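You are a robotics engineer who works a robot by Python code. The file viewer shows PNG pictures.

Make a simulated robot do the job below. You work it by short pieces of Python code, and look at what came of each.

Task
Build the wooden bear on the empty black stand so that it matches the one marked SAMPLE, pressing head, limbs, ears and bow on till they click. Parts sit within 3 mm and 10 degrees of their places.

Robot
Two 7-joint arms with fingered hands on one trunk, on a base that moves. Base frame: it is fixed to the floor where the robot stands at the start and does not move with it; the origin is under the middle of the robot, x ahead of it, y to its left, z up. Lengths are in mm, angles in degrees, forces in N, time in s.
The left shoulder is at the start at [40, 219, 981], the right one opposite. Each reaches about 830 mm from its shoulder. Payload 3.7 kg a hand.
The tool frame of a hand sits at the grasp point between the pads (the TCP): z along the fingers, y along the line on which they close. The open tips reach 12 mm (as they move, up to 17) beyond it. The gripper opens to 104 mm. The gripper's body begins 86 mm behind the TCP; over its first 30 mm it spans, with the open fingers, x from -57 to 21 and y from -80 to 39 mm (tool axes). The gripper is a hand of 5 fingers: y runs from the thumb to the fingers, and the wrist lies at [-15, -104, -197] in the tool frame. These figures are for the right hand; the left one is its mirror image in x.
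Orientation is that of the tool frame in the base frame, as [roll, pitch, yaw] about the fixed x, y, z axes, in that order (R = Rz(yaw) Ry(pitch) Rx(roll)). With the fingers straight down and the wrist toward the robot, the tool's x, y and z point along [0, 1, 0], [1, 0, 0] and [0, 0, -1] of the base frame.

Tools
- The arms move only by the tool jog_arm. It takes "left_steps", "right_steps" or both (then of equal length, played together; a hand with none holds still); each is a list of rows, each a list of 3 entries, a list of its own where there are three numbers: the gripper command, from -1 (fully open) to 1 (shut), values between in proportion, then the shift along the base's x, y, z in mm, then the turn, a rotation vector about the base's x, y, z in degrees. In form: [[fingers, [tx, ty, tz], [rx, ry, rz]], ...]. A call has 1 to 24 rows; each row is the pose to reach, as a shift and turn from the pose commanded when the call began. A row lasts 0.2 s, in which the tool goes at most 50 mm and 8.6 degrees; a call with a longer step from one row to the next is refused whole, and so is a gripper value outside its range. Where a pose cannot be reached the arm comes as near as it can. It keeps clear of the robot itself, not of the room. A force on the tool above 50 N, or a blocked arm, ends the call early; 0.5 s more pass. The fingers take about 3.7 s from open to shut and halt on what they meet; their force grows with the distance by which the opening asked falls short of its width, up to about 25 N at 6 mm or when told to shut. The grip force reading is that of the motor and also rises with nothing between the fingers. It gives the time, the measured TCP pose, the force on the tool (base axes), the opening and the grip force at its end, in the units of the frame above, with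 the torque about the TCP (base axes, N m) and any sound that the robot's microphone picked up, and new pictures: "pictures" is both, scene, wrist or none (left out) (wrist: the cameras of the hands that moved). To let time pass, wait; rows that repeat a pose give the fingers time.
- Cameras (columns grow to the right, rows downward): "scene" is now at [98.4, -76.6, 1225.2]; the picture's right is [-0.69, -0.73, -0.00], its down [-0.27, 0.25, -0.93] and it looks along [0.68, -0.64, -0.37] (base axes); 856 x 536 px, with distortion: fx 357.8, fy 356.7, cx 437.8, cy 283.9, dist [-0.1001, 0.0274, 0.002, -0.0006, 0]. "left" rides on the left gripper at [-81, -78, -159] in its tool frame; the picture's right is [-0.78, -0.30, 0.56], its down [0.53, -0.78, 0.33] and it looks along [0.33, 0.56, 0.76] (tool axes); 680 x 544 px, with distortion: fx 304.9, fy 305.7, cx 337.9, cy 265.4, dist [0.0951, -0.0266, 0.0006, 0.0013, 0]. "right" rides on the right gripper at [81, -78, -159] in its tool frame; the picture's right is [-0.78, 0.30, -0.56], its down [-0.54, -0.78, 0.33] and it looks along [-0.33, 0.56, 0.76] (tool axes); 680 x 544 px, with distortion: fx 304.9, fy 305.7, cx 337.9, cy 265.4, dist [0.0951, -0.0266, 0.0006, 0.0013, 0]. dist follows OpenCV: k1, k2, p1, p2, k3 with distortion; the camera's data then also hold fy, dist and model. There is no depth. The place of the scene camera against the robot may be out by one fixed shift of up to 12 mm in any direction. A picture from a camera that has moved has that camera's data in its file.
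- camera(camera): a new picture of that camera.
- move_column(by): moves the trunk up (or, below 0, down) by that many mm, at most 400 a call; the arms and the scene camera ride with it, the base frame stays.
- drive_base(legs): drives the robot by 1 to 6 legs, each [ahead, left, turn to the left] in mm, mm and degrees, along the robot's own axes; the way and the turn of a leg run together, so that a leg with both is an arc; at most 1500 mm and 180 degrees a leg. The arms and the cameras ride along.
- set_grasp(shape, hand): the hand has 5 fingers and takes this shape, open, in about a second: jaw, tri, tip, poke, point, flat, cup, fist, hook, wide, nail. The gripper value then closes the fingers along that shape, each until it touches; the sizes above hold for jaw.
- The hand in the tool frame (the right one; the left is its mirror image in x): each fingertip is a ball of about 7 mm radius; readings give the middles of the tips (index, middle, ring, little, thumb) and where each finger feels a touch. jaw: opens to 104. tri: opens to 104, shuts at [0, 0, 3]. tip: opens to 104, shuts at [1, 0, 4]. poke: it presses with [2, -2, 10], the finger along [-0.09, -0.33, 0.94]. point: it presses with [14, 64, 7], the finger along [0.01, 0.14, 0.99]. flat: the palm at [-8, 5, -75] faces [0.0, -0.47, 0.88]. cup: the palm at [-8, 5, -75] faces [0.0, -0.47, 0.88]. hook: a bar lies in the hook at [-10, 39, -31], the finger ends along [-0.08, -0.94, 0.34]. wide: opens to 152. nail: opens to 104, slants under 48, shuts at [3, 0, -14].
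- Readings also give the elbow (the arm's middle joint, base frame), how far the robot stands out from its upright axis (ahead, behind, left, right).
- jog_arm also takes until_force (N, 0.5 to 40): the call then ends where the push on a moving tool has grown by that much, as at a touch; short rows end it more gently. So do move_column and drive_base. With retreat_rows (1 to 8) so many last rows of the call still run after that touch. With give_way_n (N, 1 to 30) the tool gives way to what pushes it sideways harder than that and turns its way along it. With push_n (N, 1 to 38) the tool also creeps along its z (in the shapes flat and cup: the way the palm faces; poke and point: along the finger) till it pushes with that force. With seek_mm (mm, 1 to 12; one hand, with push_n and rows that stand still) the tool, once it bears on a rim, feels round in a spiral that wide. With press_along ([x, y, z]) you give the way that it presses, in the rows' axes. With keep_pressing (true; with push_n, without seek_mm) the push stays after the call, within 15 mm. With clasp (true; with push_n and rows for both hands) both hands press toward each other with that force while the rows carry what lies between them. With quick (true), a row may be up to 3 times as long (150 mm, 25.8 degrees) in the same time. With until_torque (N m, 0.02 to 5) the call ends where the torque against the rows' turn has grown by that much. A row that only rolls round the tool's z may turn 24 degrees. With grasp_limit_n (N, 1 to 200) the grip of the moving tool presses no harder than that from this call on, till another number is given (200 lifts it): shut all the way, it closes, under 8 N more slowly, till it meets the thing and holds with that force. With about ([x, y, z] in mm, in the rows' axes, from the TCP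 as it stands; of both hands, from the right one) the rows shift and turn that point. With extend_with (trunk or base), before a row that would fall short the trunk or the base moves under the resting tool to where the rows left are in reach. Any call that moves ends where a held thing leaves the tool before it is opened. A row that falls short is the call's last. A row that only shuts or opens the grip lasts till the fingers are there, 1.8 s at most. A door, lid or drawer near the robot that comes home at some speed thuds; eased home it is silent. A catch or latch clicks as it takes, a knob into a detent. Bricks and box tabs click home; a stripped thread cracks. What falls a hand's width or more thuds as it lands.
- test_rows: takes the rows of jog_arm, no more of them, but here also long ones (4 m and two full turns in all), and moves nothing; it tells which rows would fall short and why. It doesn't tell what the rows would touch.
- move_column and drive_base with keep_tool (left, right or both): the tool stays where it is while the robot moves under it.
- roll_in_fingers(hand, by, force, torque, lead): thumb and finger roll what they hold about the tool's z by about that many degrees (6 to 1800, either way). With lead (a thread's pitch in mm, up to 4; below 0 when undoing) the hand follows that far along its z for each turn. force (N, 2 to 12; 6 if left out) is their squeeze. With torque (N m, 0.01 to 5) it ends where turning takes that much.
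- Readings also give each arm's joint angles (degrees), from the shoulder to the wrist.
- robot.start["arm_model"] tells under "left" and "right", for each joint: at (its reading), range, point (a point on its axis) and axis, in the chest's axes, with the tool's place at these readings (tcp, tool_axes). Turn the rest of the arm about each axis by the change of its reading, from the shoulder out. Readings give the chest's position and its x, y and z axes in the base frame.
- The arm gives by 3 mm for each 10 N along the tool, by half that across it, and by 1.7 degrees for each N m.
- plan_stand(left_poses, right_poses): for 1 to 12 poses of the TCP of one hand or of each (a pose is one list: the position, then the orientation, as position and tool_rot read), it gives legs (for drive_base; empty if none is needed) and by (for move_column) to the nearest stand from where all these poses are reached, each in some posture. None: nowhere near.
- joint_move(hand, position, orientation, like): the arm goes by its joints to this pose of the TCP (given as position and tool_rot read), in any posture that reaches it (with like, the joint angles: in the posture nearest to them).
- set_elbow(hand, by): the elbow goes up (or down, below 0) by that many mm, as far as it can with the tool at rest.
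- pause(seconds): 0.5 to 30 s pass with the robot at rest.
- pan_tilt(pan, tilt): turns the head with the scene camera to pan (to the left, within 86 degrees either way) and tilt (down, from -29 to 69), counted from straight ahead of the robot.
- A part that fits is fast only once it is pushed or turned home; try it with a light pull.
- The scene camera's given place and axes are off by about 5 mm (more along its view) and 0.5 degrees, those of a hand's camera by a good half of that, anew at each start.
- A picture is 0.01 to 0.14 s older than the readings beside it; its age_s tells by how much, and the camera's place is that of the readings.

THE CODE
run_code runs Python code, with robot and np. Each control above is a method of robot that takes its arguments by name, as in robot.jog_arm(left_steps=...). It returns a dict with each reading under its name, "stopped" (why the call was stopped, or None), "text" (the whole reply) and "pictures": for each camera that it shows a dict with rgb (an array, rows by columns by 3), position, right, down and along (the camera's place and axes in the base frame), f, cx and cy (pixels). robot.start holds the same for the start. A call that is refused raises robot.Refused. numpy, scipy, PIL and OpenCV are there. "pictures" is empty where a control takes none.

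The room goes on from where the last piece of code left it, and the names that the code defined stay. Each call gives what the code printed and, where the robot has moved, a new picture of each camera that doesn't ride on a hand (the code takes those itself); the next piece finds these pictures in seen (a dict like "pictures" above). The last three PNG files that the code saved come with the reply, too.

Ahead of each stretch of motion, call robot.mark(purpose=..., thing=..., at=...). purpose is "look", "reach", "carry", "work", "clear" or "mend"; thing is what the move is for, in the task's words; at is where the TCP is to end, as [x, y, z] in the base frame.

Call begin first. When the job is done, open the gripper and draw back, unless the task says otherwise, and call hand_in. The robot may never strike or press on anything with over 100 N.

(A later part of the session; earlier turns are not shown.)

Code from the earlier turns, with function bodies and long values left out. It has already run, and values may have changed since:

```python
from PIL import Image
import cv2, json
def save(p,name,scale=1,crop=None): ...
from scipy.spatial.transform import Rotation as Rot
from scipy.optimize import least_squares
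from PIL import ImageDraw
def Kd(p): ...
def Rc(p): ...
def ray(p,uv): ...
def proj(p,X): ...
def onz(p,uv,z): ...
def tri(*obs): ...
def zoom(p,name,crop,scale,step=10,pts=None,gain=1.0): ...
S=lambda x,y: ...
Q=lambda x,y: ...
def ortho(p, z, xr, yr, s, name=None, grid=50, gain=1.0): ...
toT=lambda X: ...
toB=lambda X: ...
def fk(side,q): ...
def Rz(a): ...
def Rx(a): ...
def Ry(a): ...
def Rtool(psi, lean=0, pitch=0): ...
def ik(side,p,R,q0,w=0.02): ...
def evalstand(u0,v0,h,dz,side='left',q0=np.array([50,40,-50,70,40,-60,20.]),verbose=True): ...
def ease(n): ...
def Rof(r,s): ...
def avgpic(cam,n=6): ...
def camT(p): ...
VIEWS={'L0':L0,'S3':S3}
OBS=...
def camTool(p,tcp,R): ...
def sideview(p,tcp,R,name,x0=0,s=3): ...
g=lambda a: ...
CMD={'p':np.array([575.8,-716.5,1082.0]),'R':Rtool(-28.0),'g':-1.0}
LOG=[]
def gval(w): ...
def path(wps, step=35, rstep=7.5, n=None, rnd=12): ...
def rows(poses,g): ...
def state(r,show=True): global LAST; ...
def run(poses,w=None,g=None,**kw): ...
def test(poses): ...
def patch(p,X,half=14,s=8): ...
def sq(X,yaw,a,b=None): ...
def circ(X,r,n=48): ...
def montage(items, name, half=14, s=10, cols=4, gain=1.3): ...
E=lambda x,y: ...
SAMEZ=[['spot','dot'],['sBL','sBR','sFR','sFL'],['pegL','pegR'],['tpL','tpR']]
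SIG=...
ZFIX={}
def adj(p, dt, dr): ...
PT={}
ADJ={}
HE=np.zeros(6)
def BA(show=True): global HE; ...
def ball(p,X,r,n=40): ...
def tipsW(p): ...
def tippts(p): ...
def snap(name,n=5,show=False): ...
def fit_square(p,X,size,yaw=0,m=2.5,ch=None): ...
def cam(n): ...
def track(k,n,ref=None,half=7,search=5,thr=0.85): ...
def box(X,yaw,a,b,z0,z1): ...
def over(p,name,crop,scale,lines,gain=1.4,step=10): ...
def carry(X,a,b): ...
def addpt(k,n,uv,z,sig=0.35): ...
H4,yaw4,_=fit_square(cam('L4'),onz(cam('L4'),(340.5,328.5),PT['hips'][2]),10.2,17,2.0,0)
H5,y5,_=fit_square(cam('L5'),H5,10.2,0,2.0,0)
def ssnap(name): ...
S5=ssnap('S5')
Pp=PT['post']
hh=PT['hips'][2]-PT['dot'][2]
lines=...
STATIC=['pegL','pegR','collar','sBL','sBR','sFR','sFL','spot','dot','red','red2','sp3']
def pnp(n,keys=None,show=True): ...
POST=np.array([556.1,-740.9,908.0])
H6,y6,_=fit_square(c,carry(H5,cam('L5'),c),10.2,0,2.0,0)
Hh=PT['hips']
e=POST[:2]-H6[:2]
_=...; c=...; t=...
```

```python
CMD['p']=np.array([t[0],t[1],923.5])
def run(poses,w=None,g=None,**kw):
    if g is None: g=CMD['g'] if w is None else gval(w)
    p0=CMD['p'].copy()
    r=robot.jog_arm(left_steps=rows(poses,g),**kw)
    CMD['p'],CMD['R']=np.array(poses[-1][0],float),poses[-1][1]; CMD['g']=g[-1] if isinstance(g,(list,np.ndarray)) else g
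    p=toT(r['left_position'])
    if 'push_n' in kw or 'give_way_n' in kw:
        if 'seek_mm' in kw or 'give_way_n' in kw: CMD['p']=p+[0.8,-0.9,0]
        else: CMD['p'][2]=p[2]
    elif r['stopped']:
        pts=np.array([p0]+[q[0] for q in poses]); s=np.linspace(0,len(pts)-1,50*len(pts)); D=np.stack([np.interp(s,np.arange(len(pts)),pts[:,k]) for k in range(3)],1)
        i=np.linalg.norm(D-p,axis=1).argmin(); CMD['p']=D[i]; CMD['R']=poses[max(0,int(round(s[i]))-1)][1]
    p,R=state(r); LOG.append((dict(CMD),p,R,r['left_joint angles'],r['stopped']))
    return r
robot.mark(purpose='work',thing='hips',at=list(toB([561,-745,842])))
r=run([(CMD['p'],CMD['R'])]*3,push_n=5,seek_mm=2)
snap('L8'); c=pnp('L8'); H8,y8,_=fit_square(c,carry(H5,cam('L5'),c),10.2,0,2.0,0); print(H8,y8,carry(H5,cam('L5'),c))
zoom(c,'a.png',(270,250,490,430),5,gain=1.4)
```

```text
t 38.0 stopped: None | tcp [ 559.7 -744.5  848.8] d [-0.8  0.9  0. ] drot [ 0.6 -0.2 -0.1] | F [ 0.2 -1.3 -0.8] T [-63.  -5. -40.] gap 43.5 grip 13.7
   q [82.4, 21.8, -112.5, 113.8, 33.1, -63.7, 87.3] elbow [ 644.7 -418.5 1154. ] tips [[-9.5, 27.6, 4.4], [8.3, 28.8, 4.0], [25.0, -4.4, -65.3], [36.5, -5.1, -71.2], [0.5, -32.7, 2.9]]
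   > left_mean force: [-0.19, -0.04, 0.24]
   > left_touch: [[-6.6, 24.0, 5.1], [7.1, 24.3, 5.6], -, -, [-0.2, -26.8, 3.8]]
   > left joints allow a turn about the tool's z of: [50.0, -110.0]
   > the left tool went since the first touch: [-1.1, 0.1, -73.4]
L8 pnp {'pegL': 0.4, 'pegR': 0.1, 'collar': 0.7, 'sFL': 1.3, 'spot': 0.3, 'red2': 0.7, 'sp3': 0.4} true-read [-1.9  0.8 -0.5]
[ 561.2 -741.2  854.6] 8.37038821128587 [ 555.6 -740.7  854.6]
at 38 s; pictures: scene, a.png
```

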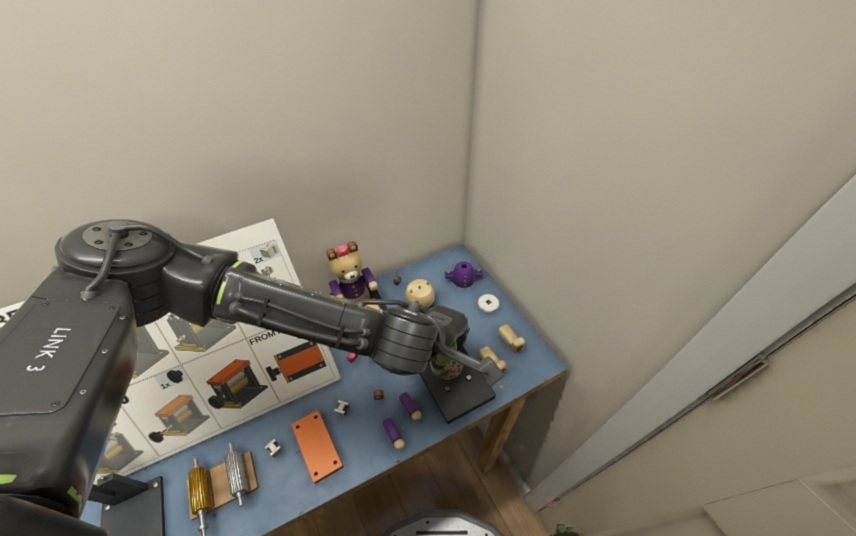

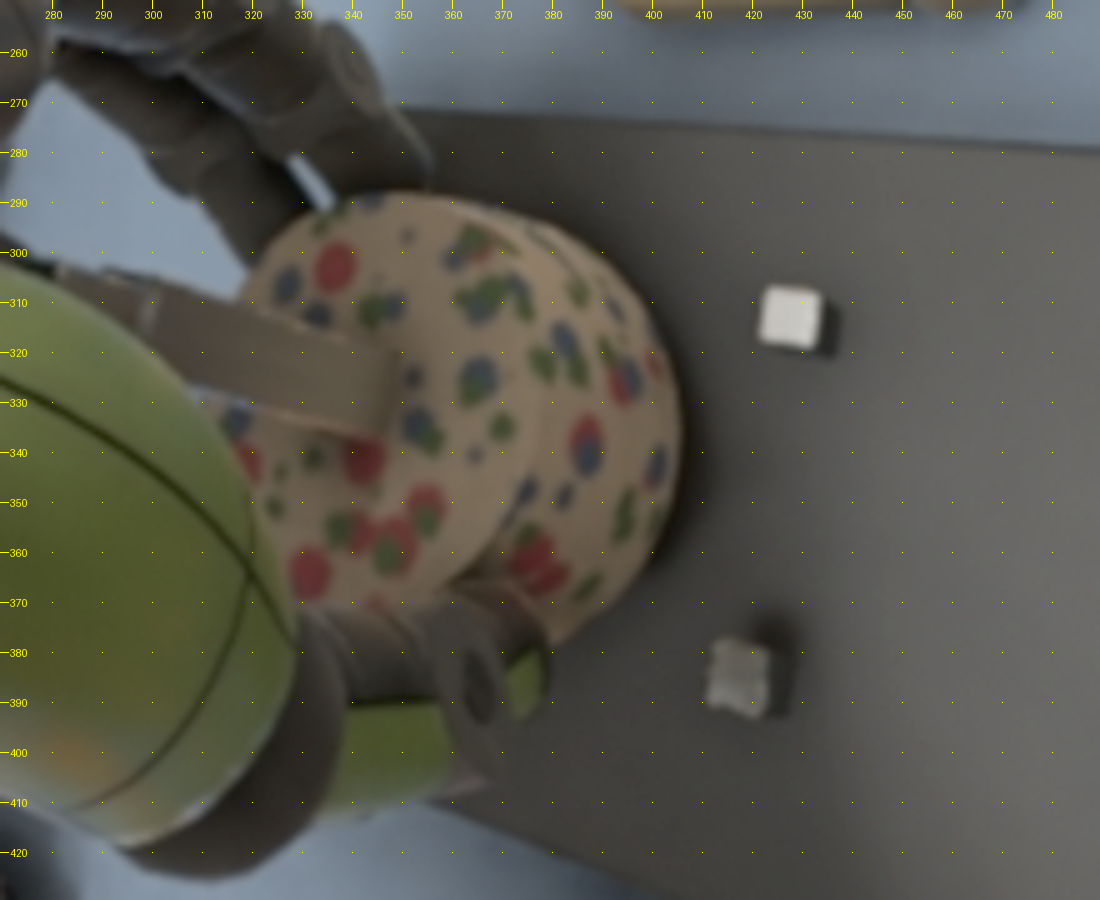

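```python
t=CMD['p'].copy()
r=run([(t-[0,0,d],CMD['R']) for d in (3,5.5,7.5,9.5,11.5)],until_force=4)
if r['stopped'] and CMD['p'][2]<844.5:
    robot.mark(purpose='clear',thing='hips',at=list(toB([560,-745,935])))
    r=run([(CMD['p'],CMD['R'])],w=68)
    robot.mark(purpose='reach',thing='torso',at=list(toB([732,-881,826])))
    ps=path([((t[0],t[1],940),None),((715,-868,925),Rtool(-41)),((731,-880,885),Rtool(-41))])
    if test(ps):
        r=run(ps,w=68); snap('L9'); c=pnp('L9',STATIC+['torso']); save(c,'l.png',1.7)
```

```text
t 39.6 stopped: stopped in row 5 (left hand): the force on the tool changed by as much as was asked; the commanded pose now lies on the row's line, as far along as the tool got | tcp [ 558.3 -743.   842.6] d [-2.2  2.5  0. ] drot [ 0.6 -0.2 -0.2] | F [-0.2  0.7  0.4] T [-65. -15.  10.] gap 43.5 grip 14.3
   q [81.2, 21.7, -112.7, 113.1, 31.9, -63.4, 87.4] elbow [ 643.5 -418.8 1147.2] tips [[-9.5, 27.6, 4.4], [8.3, 28.8, 4.0], [25.0, -4.4, -65.3], [36.5, -5.1, -71.2], [0.5, -32.7, 2.9]]
   > left_touch: [[-6.7, 24.3, 5.4], [6.7, 24.0, 4.9], -, -, [-0.1, -28.5, 3.5]]
   > left joints allow a turn about the tool's z of: [50.0, -110.0]
   > stopped in row 5 (left hand): the force on the tool changed by as much as was asked; the commanded pose now lies on the row's line, as far along as the tool got
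t 40.9 stopped: None | tcp [ 559.1 -743.8  840.8] d [-1.3  1.6 -1.8] drot [ 0.5 -0.2 -0.1] | F [-0.  -0.5 -0.7] T [-8. 53.  0.] gap 68.9 grip 0.0
   q [81.1, 21.8, -112.7, 113.2, 31.7, -63.4, 87.4] elbow [ 643.5 -418.8 1147.2] tips [[-9.0, 41.1, 3.7], [7.7, 41.3, 3.9], [24.8, -7.1, -57.8], [35.9, -8.0, -62.9], [-0.7, -43.5, 2.8]]
   > left_mean force: [-0.03, 0.12, 0.54]
   > left joints allow a turn about the tool's z of: [50.0, -110.0]
every row is in reach
t 43.7 stopped: None | tcp [ 730.1 -879.6  884.2] d [-0.9  0.4 -0.8] drot [ 0.4 -0.3 -0.4] | F [-0.1  0.1 -0.4] T [-22.  -5.   0.] gap 68.8 grip 0.0
   q [83.6, 2.2, -104.0, 58.0, 59.8, -50.7, 58.2] elbow [ 613.  -521.4 1162.5] tips [[-9.0, 41.1, 3.7], [7.7, 41.3, 3.9], [24.7, -7.0, -54.5], [37.6, -7.9, -62.5], [-0.8, -42.3, 3.2]]
   > left joints allow a turn about the tool's z of: [60.0, -50.0]
L9 pnp {'collar': 0.2, 'torso': 0.2} true-read [-0.8 -0.   0.8]
at 44 s; pictures: scene, l.png
```

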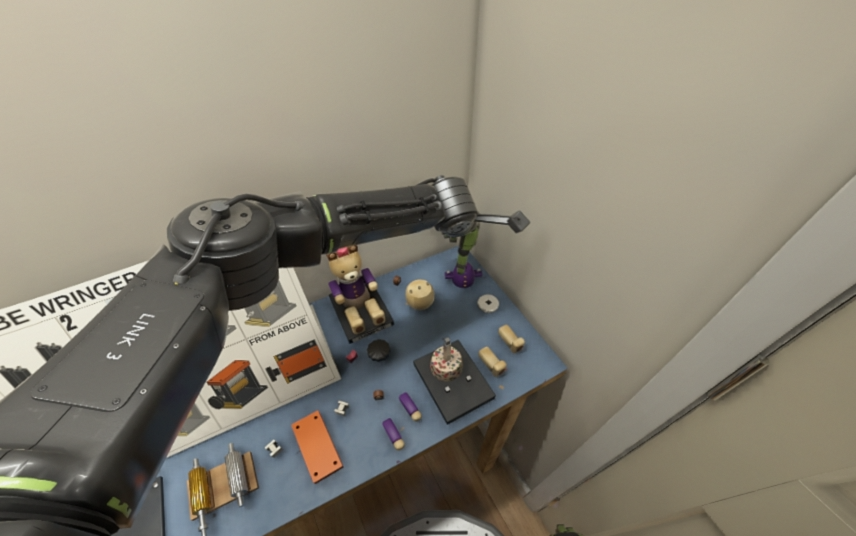

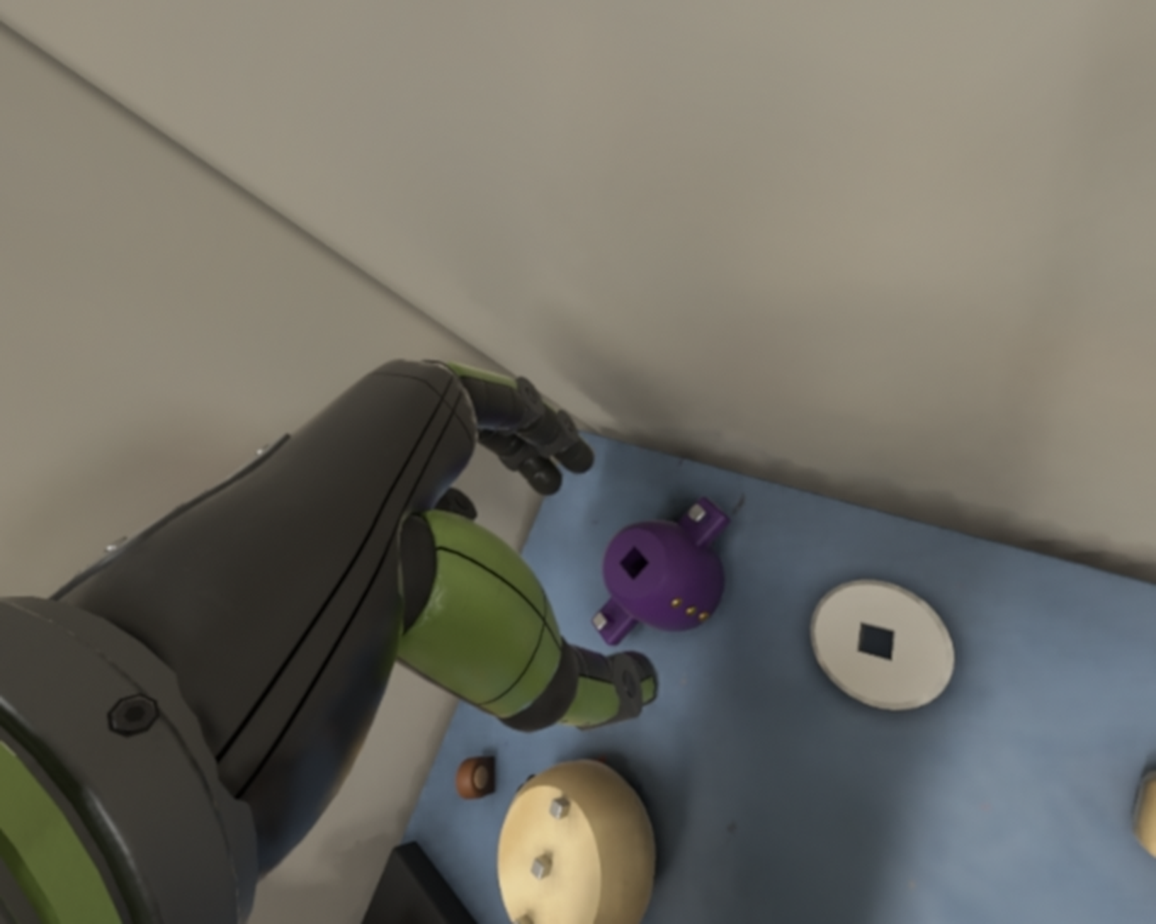

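```python
GRIP=[('L7','post',(0.1,-1.3),0.6),('L8','post',(0.1,-1.3),0.7)]
def toolpose(n,c=None):
    c=c or cam(n); v=VIEWS[n]; c0=adj(v,HE[:3],HE[3:]); M=Rc(c).T@Rc(c0)
    return carry(v['tcp'],c0,c),M@v['R']
from scipy.sparse import lil_matrix
def fproj(p,M,o,X):
    C=(X-o)@M.T; d=p['dist']; x=C[:,0]/C[:,2]; y=C[:,1]/C[:,2]; r2=x*x+y*y; f=1+d[0]*r2+d[1]*r2*r2
    return np.stack([(x*f+2*d[2]*x*y+d[3]*(r2+2*x*x))*p['f']+p['cx'],(y*f+d[2]*(r2+2*y*y)+2*d[3]*x*y)*p['fy']+p['cy']],1)
def BA(show=True):
    global HE
    ks=[k for k in OBS if len(OBS[k])>=2]; vs=sorted({n for k in ks for n in OBS[k]})
    X0=np.array([PT[k] if k in PT else tri(*[(cam(n),uv) for n,uv in OBS[k].items()])[0] for k in ks])
    idx={n:[i for i,k in enumerate(ks) if n in OBS[k]] for n in vs}
    uv={n:np.array([OBS[ks[i]][n] for i in idx[n]]) for n in vs}; sg={n:np.array([SIG.get(ks[i],0.25) for i in idx[n]])[:,None] for n in vs}
    M0=np.array([Rc(VIEWS[n]) for n in vs]); O0=np.array([VIEWS[n]['position'] for n in vs]); isL=np.array([n[0]=='L' for n in vs])[:,None]
    W=np.where(isL,[.9]*3+[.13]*3,[9]*3+[.5]*3); nv=len(vs)
    def f(x):
        X=x[6+6*nv:].reshape(-1,3); D=x[6:6+6*nv].reshape(-1,6); T=D+isL*x[:6]
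        O=O0+np.einsum('nij,ni->nj',M0,T[:,:3]); M=Rot.from_rotvec(np.radians(T[:,3:])).as_matrix().transpose(0,2,1)@M0
        res=[x[:3]/2.5,x[3:6]/0.3,(D/W).ravel()]
        for j,n in enumerate(vs): res.append(((fproj(VIEWS[n],M[j],O[j],X[idx[n]])-uv[n])/sg[n]).ravel())
        for G in SAMEZ:
            z=[X[ks.index(k),2] for k in G if k in ks]; res.append(np.diff(z)/0.15)
        for k,(z,s) in ZFIX.items():
            if k in ks: res.append([(X[ks.index(k),2]-z)/s])
        for n,k,xy,s in GRIP:
            j=vs.index(n); v=VIEWS[n]; tcp=v['tcp']+M0[j].T@D[j,:3]+np.cross(M0[j].T@np.radians(D[j,3:]),v['tcp']-O0[j])
            d=X[ks.index(k)]-tcp; d[2]=0; res.append(((d@v['R'])[:2]-xy)/s)
        return np.concatenate(res)
    s=least_squares(f,np.r_[HE,np.zeros(6*nv),X0.ravel()],loss='soft_l1',f_scale=2,max_nfev=25)
    x=s.x; HE=x[:6]; X=x[6+6*nv:].reshape(-1,3)
    for j,n in enumerate(vs): ADJ[n]=adj(VIEWS[n],*((x[6+6*j:12+6*j]+(HE if n[0]=='L' else 0)).reshape(2,3)))
    sd=np.sqrt(np.diag(np.linalg.pinv(s.jac.T@s.jac)))
    print('HE',HE.round(2).tolist(),'sd',sd[:6].round(2).tolist(),'cost',round(s.cost,1),len(s.fun)-len(x))
    for i,k in enumerate(ks):
        PT[k]=X[i]; e={n:round(float(np.linalg.norm(proj(ADJ[n],X[i])[0]-OBS[k][n])),1) for n in OBS[k]}
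        if show is True or (show and k in show): print('%7s'%k,X[i],'sd',sd[6+6*nv:].reshape(-1,3)[i],len(e),{n:v for n,v in e.items() if v>0.6})
print([track(k,'L9',half=4,search=4,thr=.85) for k in('dot','red2')])
zoom(cam('L9'),'a.png',(335,280,445,390),9,gain=1.5); zoom(cam('L9'),'b.png',(255,430,395,544),8,gain=1.3)
```

```text
[None, None]
at 44 s; pictures: a.png, b.png
```

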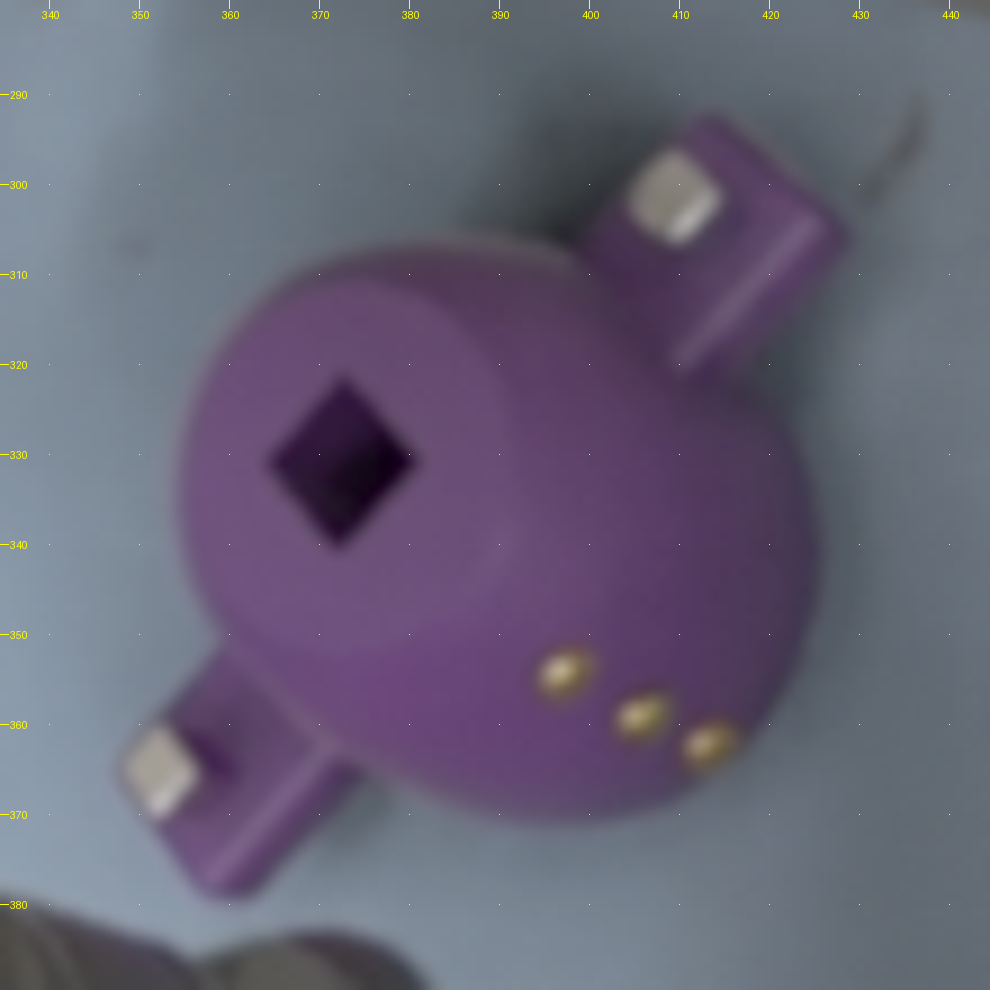

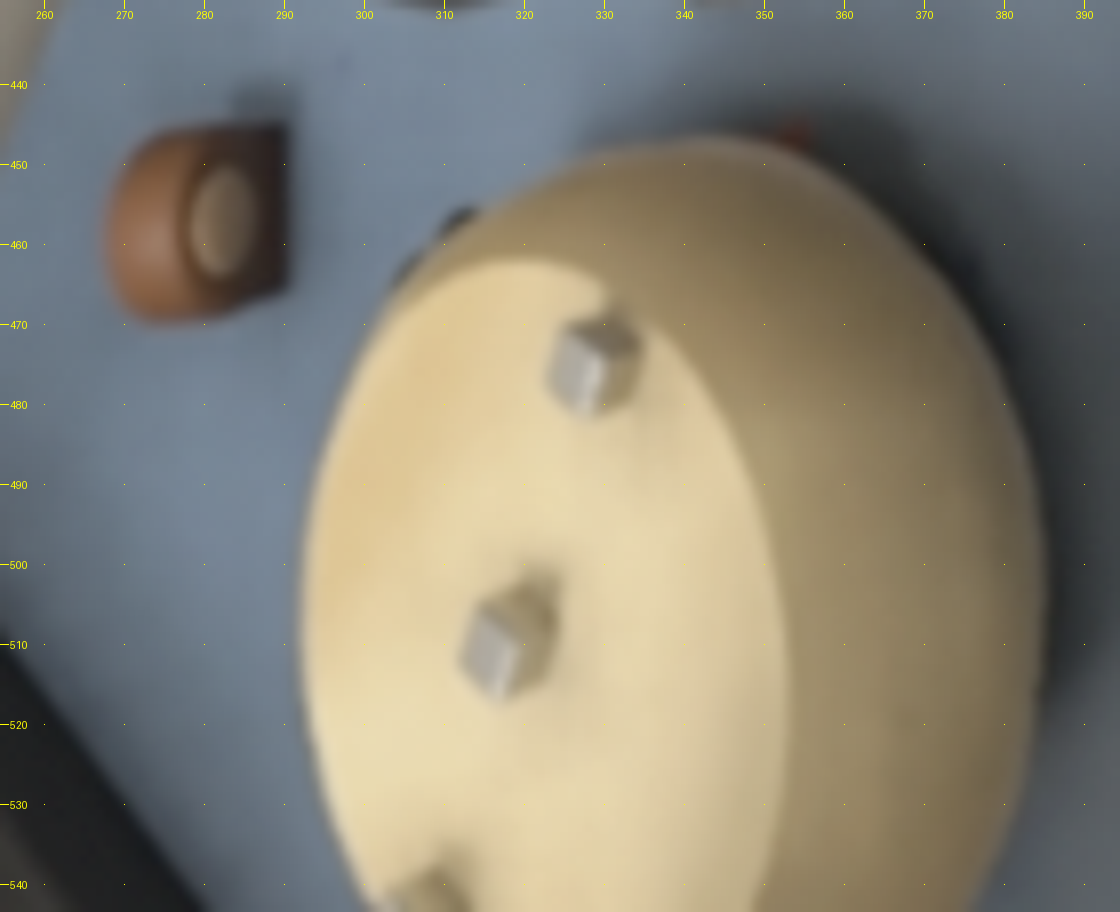

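```python
for k,uv in {'tpL':(352.2,365.3),'tpR':(409.5,301.3),'b1':(397.4,354.3),'b2':(405.9,359.1),'b3':(413.3,362.3),'dot':E(731,827)}.items(): OBS[k]['L9']=uv
OBS['hpR']={'L9':(326.8,476.5),'L0':(391,257.5),'L1':(286.5,305.5),'L5':E(505.5,501)}; OBS['hpC']={'L9':(315.9,511.1),'L0':(384.5,269),'L5':E(497,529)}
OBS['hpL']['L0']=(377.9,280.1); SIG['hpR']=SIG['hpC']=0.6; SAMEZ.append(['hpL','hpC','hpR'])
OBS['ear2']={'L9':(282.2,457),'L0':(360.7,267.5),'S3':(397.7,280)}; SIG['ear2']=0.7
ZFIX['sBR']=(816.8,1.5)
BA()
c=cam('L9'); T0=PT['torso']
montage([('head '+n,cam(n),PT['hpC'],[sq(PT[k],0,5) for k in('hpL','hpC','hpR')]+[circ(PT['hpC']-[0,0,6],22)]) for n in('L0','L9')]+[('torso',c,PT['tpL']*.5+PT['tpR']*.5,[sq(PT[k],-22.8,6) for k in('tpL','tpR')]+[circ(T0,15.5),circ(T0-[0,0,44],24)]),('ear2',c,PT['ear2']*[1,1,0]+[0,0,800],[])],'a.png',half=45,s=6,cols=2)
print(toolpose('L9')[0]-CMD['p'], Rot.from_matrix(toolpose('L9')[1]@CMD['R'].T).as_rotvec(degrees=True))
```

```text
HE [-1.18, -3.42, -0.32, 0.01, -0.49, 0.13] sd [1.19, 0.9, 1.39, 0.17, 0.19, 0.21] cost 851.4 203
   pegL [ 518.4 -721.3  826.6] sd [1.  0.8 1.7] 6 {}
   pegR [ 518.4 -763.3  826.6] sd [0.9 0.8 1.7] 6 {}
   post [ 559.4 -742.8  908.1] sd [0.6 0.7 2.2] 3 {}
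   hips [ 638.5 -811.6  833.3] sd [0.9 0.7 1.6] 4 {}
 collar [ 648.1 -891.   813.7] sd [1.1 0.9 1.7] 10 {'L2': 0.8}
  torso [ 732.  -881.5  847.4] sd [1.2 0.9 1.8] 6 {'L2': 0.7}
    tpL [ 746.1 -850.3  833. ] sd [1.4 1.  2. ] 3 {'S3': 0.7}
    tpR [ 720.1 -912.1  833. ] sd [1.4 1.  2. ] 5 {}
    sBL [ 598.4 -694.8  816.1] sd [1.  0.9 1.4] 4 {'L5': 0.8}
    sBR [ 598.  -789.8  816.1] sd [1.  0.8 1.4] 4 {'S3': 0.7}
    sFR [ 471.5 -789.3  816.1] sd [1.  1.  1.4] 5 {'S3': 0.8}
    sFL [ 471.1 -695.   816.1] sd [1.1 1.  1.4] 6 {}
   spot [ 484.6 -812.7  798.7] sd [1.  0.9 1.6] 7 {'L8': 0.7}
   ear2 [ 788.7 -751.9  816.3] sd [1.8 1.3 2.4] 3 {}
    hpL [ 717.3 -750.9  858.7] sd [1.5 1.2 1.8] 2 {}
    dot [ 676.  -801.7  798.7] sd [1.5 1.3 1.6] 3 {'L0': 41.5, 'L1': 76.0, 'L9': 2.3}
  pstep [ 553.5 -742.5  898. ] sd [1.4 0.7 3.7] 2 {}
  pbase [ 554.8 -742.7  816.1] sd [1.  0.8 1.4] 2 {}
    red [ 510.1 -840.1  798.8] sd [1.  0.9 1.7] 3 {}
   red2 [ 566.4 -864.1  798.9] sd [1.  0.9 1.7] 8 {'L0': 0.9, 'L1': 1.0, 'L6': 1.2, 'L7': 0.8, 'L8': 1.3}
    sp3 [ 486.5 -929.8  798.9] sd [1.2 1.2 1.7] 5 {'L0': 0.7}
     b1 [ 712.8 -873.4  837.4] sd [1.2 0.9 1.8] 5 {}
     b2 [ 710.4 -872.4  826.3] sd [1.2 0.9 1.8] 6 {'L4': 0.7}
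     b3 [ 709.  -871.5  815.4] sd [1.2 0.9 1.8] 6 {}
    hx0 [ 650.3 -823.7  833.3] sd [1.  0.8 1.6] 4 {}
    hx1 [ 650.4 -797.8  833.2] sd [0.9 0.7 1.6] 3 {}
    hx2 [ 626.2 -802.7  833.2] sd [0.9 0.7 1.6] 4 {}
    hx3 [ 626.2 -821.7  833.2] sd [0.9 0.7 1.6] 4 {}
    hpR [ 719.2 -789.8  858.7] sd [1.2 0.9 1.8] 4 {}
    hpC [ 718.4 -770.4  858.7] sd [1.2 0.9 1.8] 3 {}
[-1.6  0.8 -0.5] [ 0.5 -0.1 -0.2]
at 44 s; pictures: a.png
```

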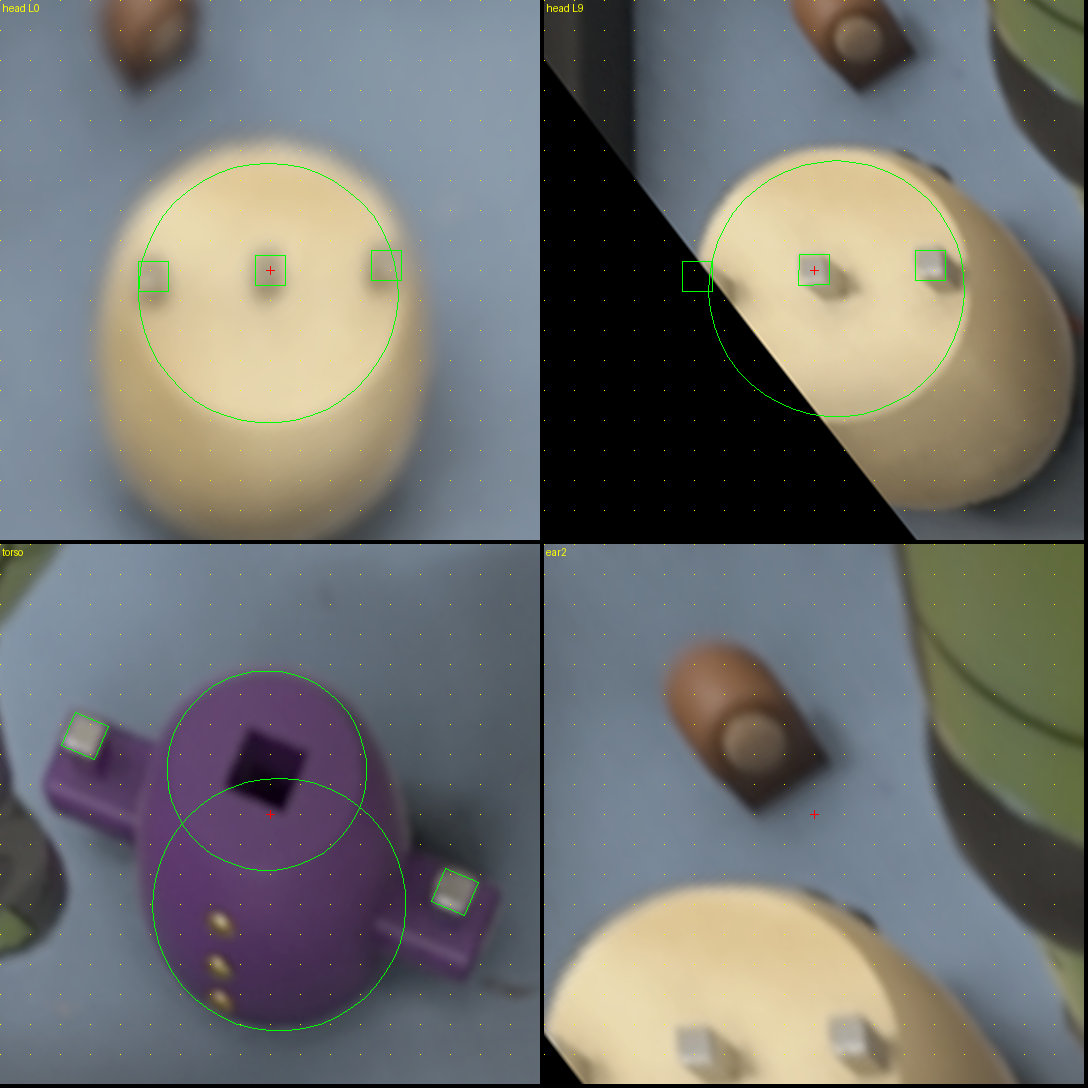

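```python
OBS['dot'].pop('L9'); PT.pop('dot')
OBS['red2']={'L5':OBS['red2']['L5']}
BA(show=[])
montage([(k+' '+n,cam(n),PT[k],[]) for k in ('red2','red','spot') for n in ('L0','L1','L2','L4','L5','L7','L8')],'a.png',half=9,cols=7)
print({k:PT[k] for k in ('post','torso','tpL','tpR','collar','spot','sBR','hips','hpC','pegL')})
```

```text
HE [-2.66, -3.22, 0.25, 0.05, -0.09, -0.07] sd [1.2, 0.9, 1.38, 0.17, 0.17, 0.2] cost 59.0 187
{'post': array([ 559.3, -742.8,  908.5]), 'torso': array([ 733.5, -882.2,  845.3]), 'tpL': array([ 747.5, -851.1,  830.6]), 'tpR': array([ 721.6, -913.2,  830.6]), 'collar': array([ 648.9, -891.9,  811.9]), 'spot': array([ 484.2, -812.9,  800.8]), 'sBR': array([ 597.6, -790. ,  816. ]), 'hips': array([ 638.5, -811.8,  832.6]), 'hpC': array([ 720.1, -770.4,  855.9]), 'pegL': array([ 518. , -721.7,  827. ])}
at 44 s; pictures: a.png
```

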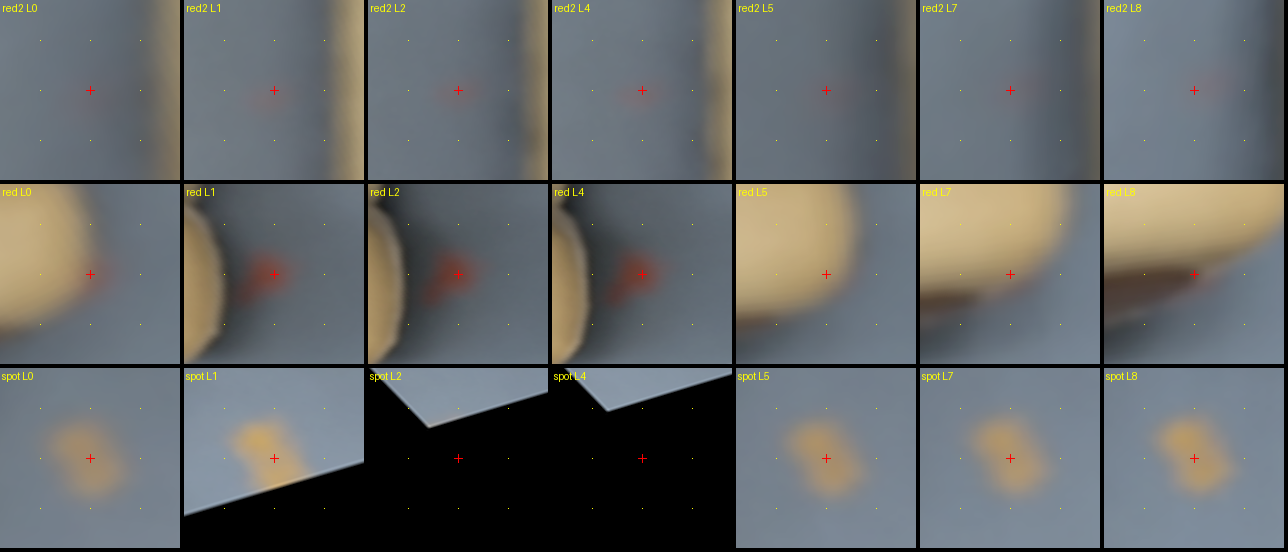

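```python
STATIC.remove('red2'); OBS.pop('red2'); OBS['spot'].pop('L1')
def offs(n): return toolpose(n)[0]-VIEWS[n]['cmd'][0]
print([ (n,offs(n)) for n in ('L1','L4','L5','L6','L8','L9')])
t=np.array([734,-882.2,825])+1.3*CMD['R'][:,1]-offs('L9')*[1,1,0]
r=run(path([(t,None)],step=22),w=64)
if np.linalg.norm(r['left_wrist_force'])<2.5 and 'left_touch' not in r:
    snap('L10'); c=pnp('L10',STATIC+['torso','tpL','tpR'])
    r=run([(CMD['p'],CMD['R'])]*2,g=1,grasp_limit_n=14)
    snap('L11'); c=pnp('L11')
    zoom(cam('L10'),'a.png',(270,240,440,410),5,gain=1.5);zoom(c,'b.png',(270,240,440,410),5,gain=1.5); save(c,'l.png',1.7)
```

```text
[('L1', array([ 0.4,  1.6, -0.5])), ('L4', array([-1. ,  0.8, -0.1])), ('L5', array([-0.5,  1.6, -0.9])), ('L6', array([-2.2,  1.5,  0.5])), ('L8', array([-1.3,  1.6, -0.1])), ('L9', array([-0.9,  0.2, -1.1]))]
t 44.9 stopped: None | tcp [ 734.  -882.5  823.5] d [-1.9  0.7 -1.5] drot [ 0.4 -0.3 -0.4] | F [ 0.1 -0.3  0.3] T [29. -7. 40.] gap 63.6 grip 0.1
   q [76.2, -1.7, -104.6, 47.6, 56.9, -44.6, 55.7] elbow [ 594.9 -534.  1119.6] tips [[-8.8, 39.5, 4.4], [7.7, 38.7, 3.9], [24.7, -7.0, -54.5], [36.1, -8.2, -62.1], [0.6, -40.2, 2.9]]
   > left joints allow a turn about the tool's z of: [20.0, -40.0]
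L10 pnp {'collar': 0.0, 'torso': 0.1, 'tpR': 0.2} true-read [-0.8 -0.5 -0.7]
t 46.8 stopped: None | tcp [ 733.8 -882.7  823.6] d [-2.1  0.6 -1.4] drot [ 0.4 -0.3 -0.4] | F [0.5 0.5 0.1] T [ 17. -14.  30.] gap 39.4 grip 13.7
   q [76.2, -1.7, -104.6, 47.7, 56.8, -44.6, 55.8] elbow [ 594.9 -534.  1119.6] tips [[-8.6, 25.0, 3.7], [8.7, 25.2, 3.4], [25.0, -7.1, -62.0], [35.4, -8.4, -67.7], [-0.1, -29.0, 3.0]]
   > left_mean force: [0.16, 0.12, 0.28]
   > left_touch: [[-8.7, 21.4, 4.7], [7.6, 22.0, 4.0], -, -, [0.8, -23.9, 4.1]]
   > left joints allow a turn about the tool's z of: [20.0, -40.0]
L11 pnp {'collar': 0.0} true-read [-0.9 -0.5 -0.2]
at 47 s; pictures: scene, a.png, b.png, l.png
```

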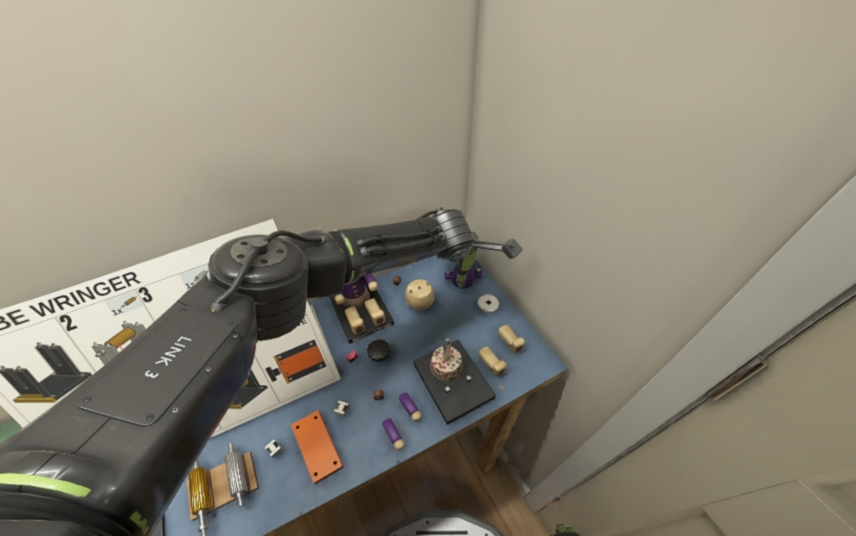

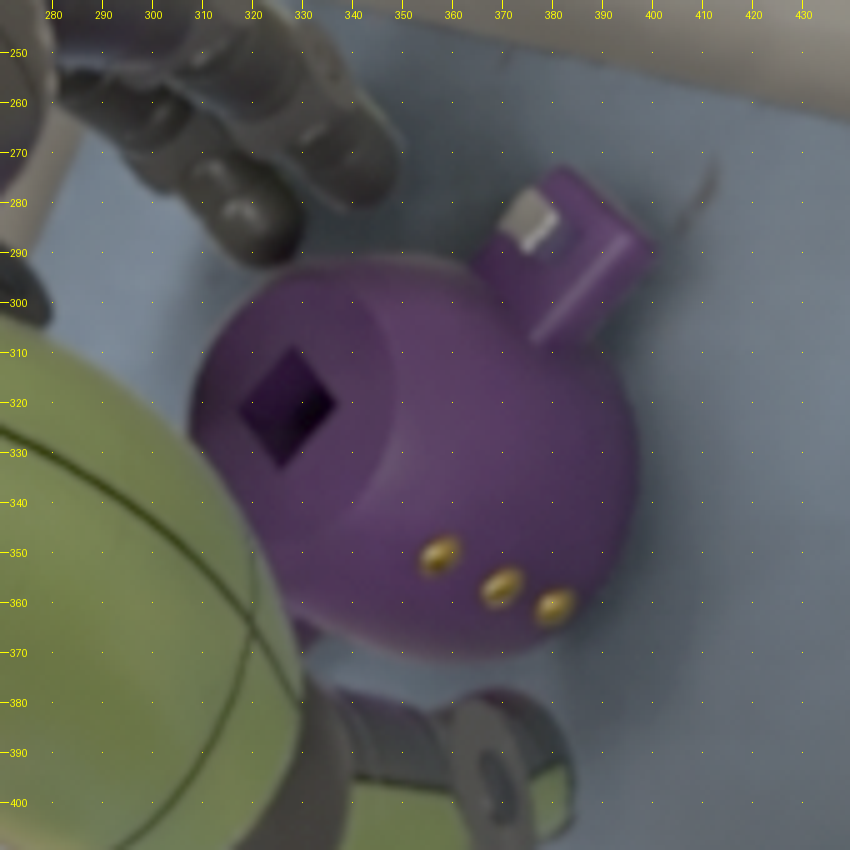

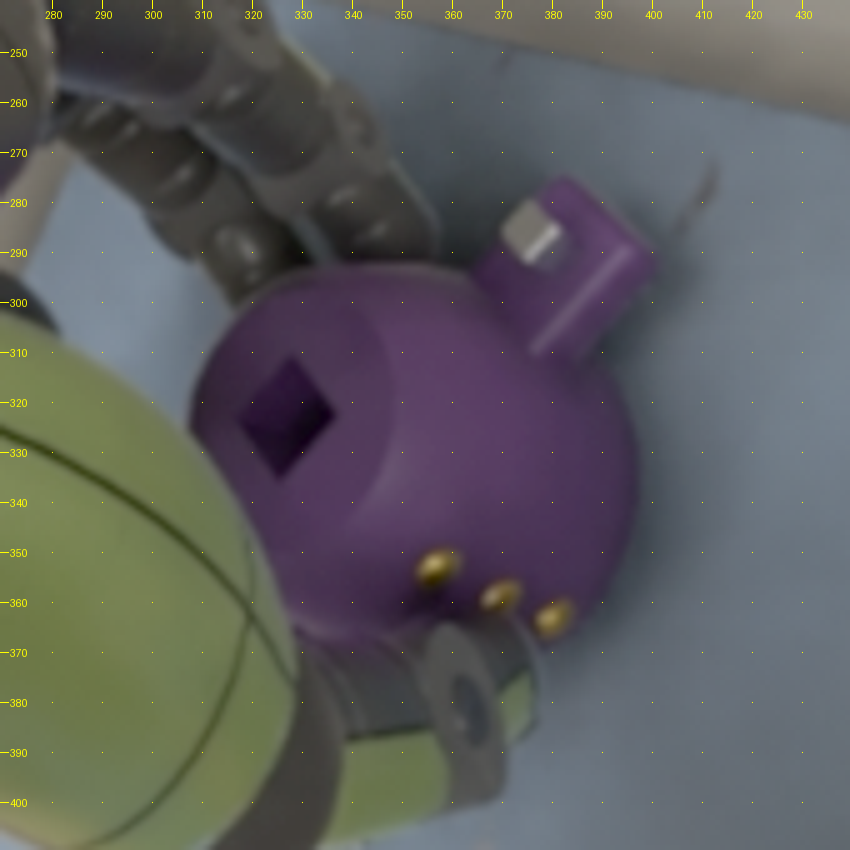

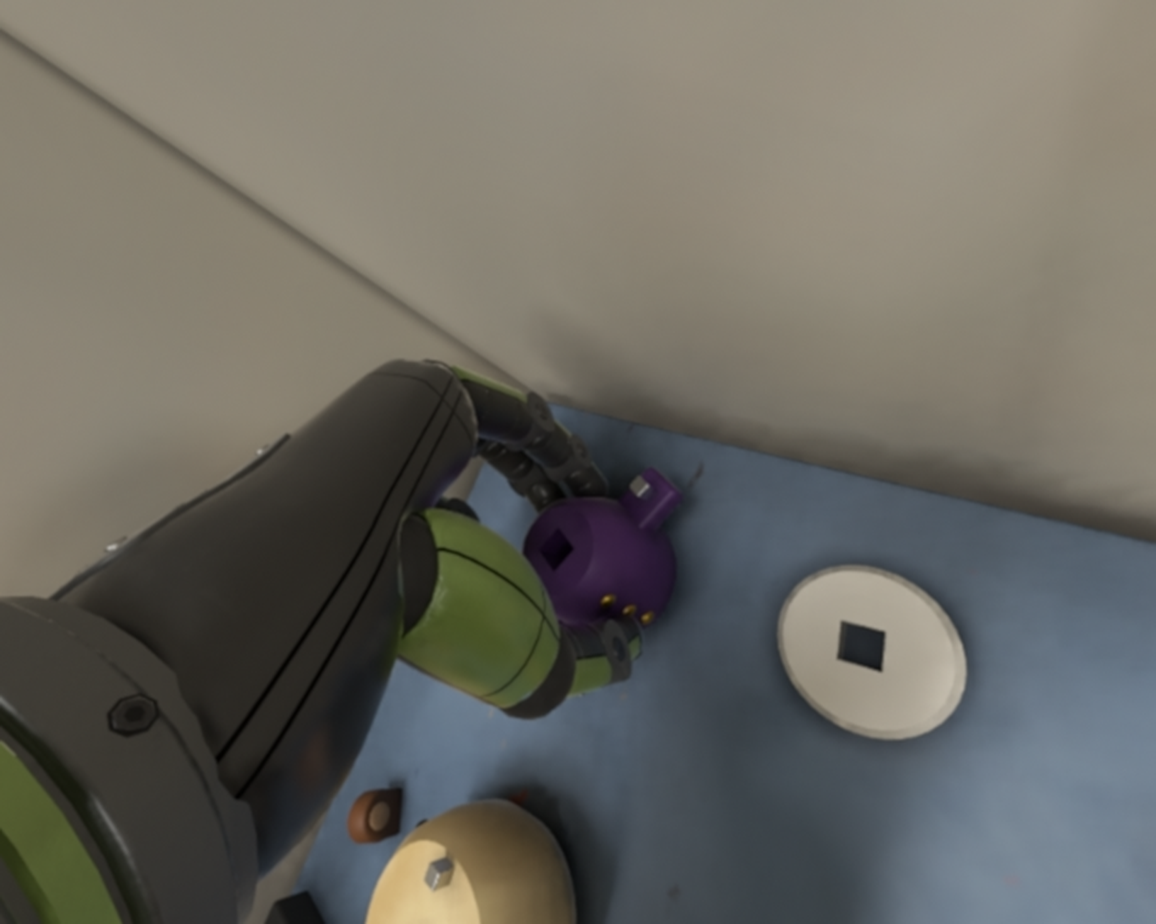

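```python
for k,uv in {'b1':(357.4,350.6),'b2':(369.9,357.0),'b3':(380.5,361.0),'tpR':(375.2,283.5)}.items(): OBS[k]['L10']=uv
print(track('hpR','L10',ref='L9',half=4,search=3), track('ear2','L10',ref='L9',half=5,search=3))
BA(show=['torso','collar','post','hpR','ear2','spot'])
ADJ['L11']=dict(cam('L10'),rgb=VIEWS['L11']['rgb']); OBS['collar'].pop('L11')
c=cam('L11'); T11,y11,_=fit_square(c,onz(c,(326.8,323),PT['torso'][2]),10.1,-22.8,2.5,2); print(T11,y11,fit_square(cam('L10'),PT['torso'],10.1,-22.8,2.5,2))
POST=PT['post'].copy()
def place_cmd(n,X,target,dyaw,off=np.array([-1.5,1.5,0])):
    # commanded pose that puts held point X (as seen in view n) at target, after turning by dyaw
    p,R=toolpose(n); return np.array(target)+Rz(dyaw)@(p-X)-off, Rz(dyaw)@VIEWS[n]['cmd'][1]
t,Rt=place_cmd('L11',T11-[0,0,44],POST+[0,0,6],-y11); print(t)
robot.mark(purpose='carry',thing='torso',at=list(toB(t-[0,0,66])))
ps=path([(CMD['p']+[0,0,50],None),((680,-835,940),Rtool(-35)),(t+[12,-9,10],Rt),(t,Rt)],step=32)
if test(ps):
    r=run(ps); snap('L12'); c=pnp('L12')
    T12,y12,_=fit_square(c,carry(T11,cam('L11'),c),10.1,0,2.5,2); print(T12,y12,carry(T11,cam('L11'),c),carry(T11-[0,0,44],cam('L11'),c),POST)
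    save(c,'l.png',1.7)
```

```text
(0.95, array([0.2, 0.2])) (0.9, array([1.2, 1.2]))
HE [-2.58, -3.25, 0.16, 0.05, -0.18, -0.18] sd [1.19, 0.86, 1.36, 0.15, 0.16, 0.2] cost 62.2 203
   post [ 559.4 -742.8  908.8] sd [0.6 0.7 2.2] 3 {}
 collar [ 649.4 -891.8  812.3] sd [1.  0.7 1.7] 12 {}
  torso [ 733.8 -881.8  845.9] sd [1.1 0.8 1.7] 7 {}
   spot [ 484.4 -813.   801.7] sd [1. 1. 2.] 6 {}
   ear2 [ 790.3 -752.   814.5] sd [1.6 1.2 2.1] 4 {}
    hpR [ 721.1 -789.6  856.5] sd [1.1 0.8 1.7] 5 {}
[ 733.5 -880.7  845.9] -22.88175905817239 (array([ 733.9, -881.8,  845.9]), -22.488960174274183, 10.441803033215608)
[ 561.7 -746.4  935.9]
every row is in reach
t 49.5 stopped: None | tcp [ 561.2 -747.2  933.8] d [-0.5 -0.7 -2.1] drot [ 0.7 -0.1 -0.4] | F [-0.6  0.9 -0.7] T [19. -5. 10.] gap 38.9 grip 13.9
   q [89.5, 12.5, -103.0, 114.4, 50.5, -93.8, 114.3] elbow [ 636.6 -470.9 1195. ] tips [[-8.6, 25.0, 3.7], [8.7, 25.2, 3.4], [25.0, -3.8, -66.0], [35.9, -6.3, -70.9], [-0.1, -29.0, 3.0]]
   > left_touch: [[-8.2, 20.9, 5.3], [7.9, 21.9, 4.2], -, -, [-0.2, -24.5, 4.4]]
   > left joints allow a turn about the tool's z of: [80.0, -70.0]
L12 pnp {'pegL': 0.1, 'pegR': 0.1, 'collar': 0.1, 'sBR': 0.7, 'sFR': 1.2, 'sFL': 0.7, 'spot': 0.0} true-read [ 0.4 -1.   0.7]
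[ 558.4 -746.6  956.7] -0.26284206911716584 [ 558.7 -746.3  956.7] [ 558.8 -746.3  912.7] [ 559.4 -742.8  908.8]
at 49 s; pictures: scene, l.png
```

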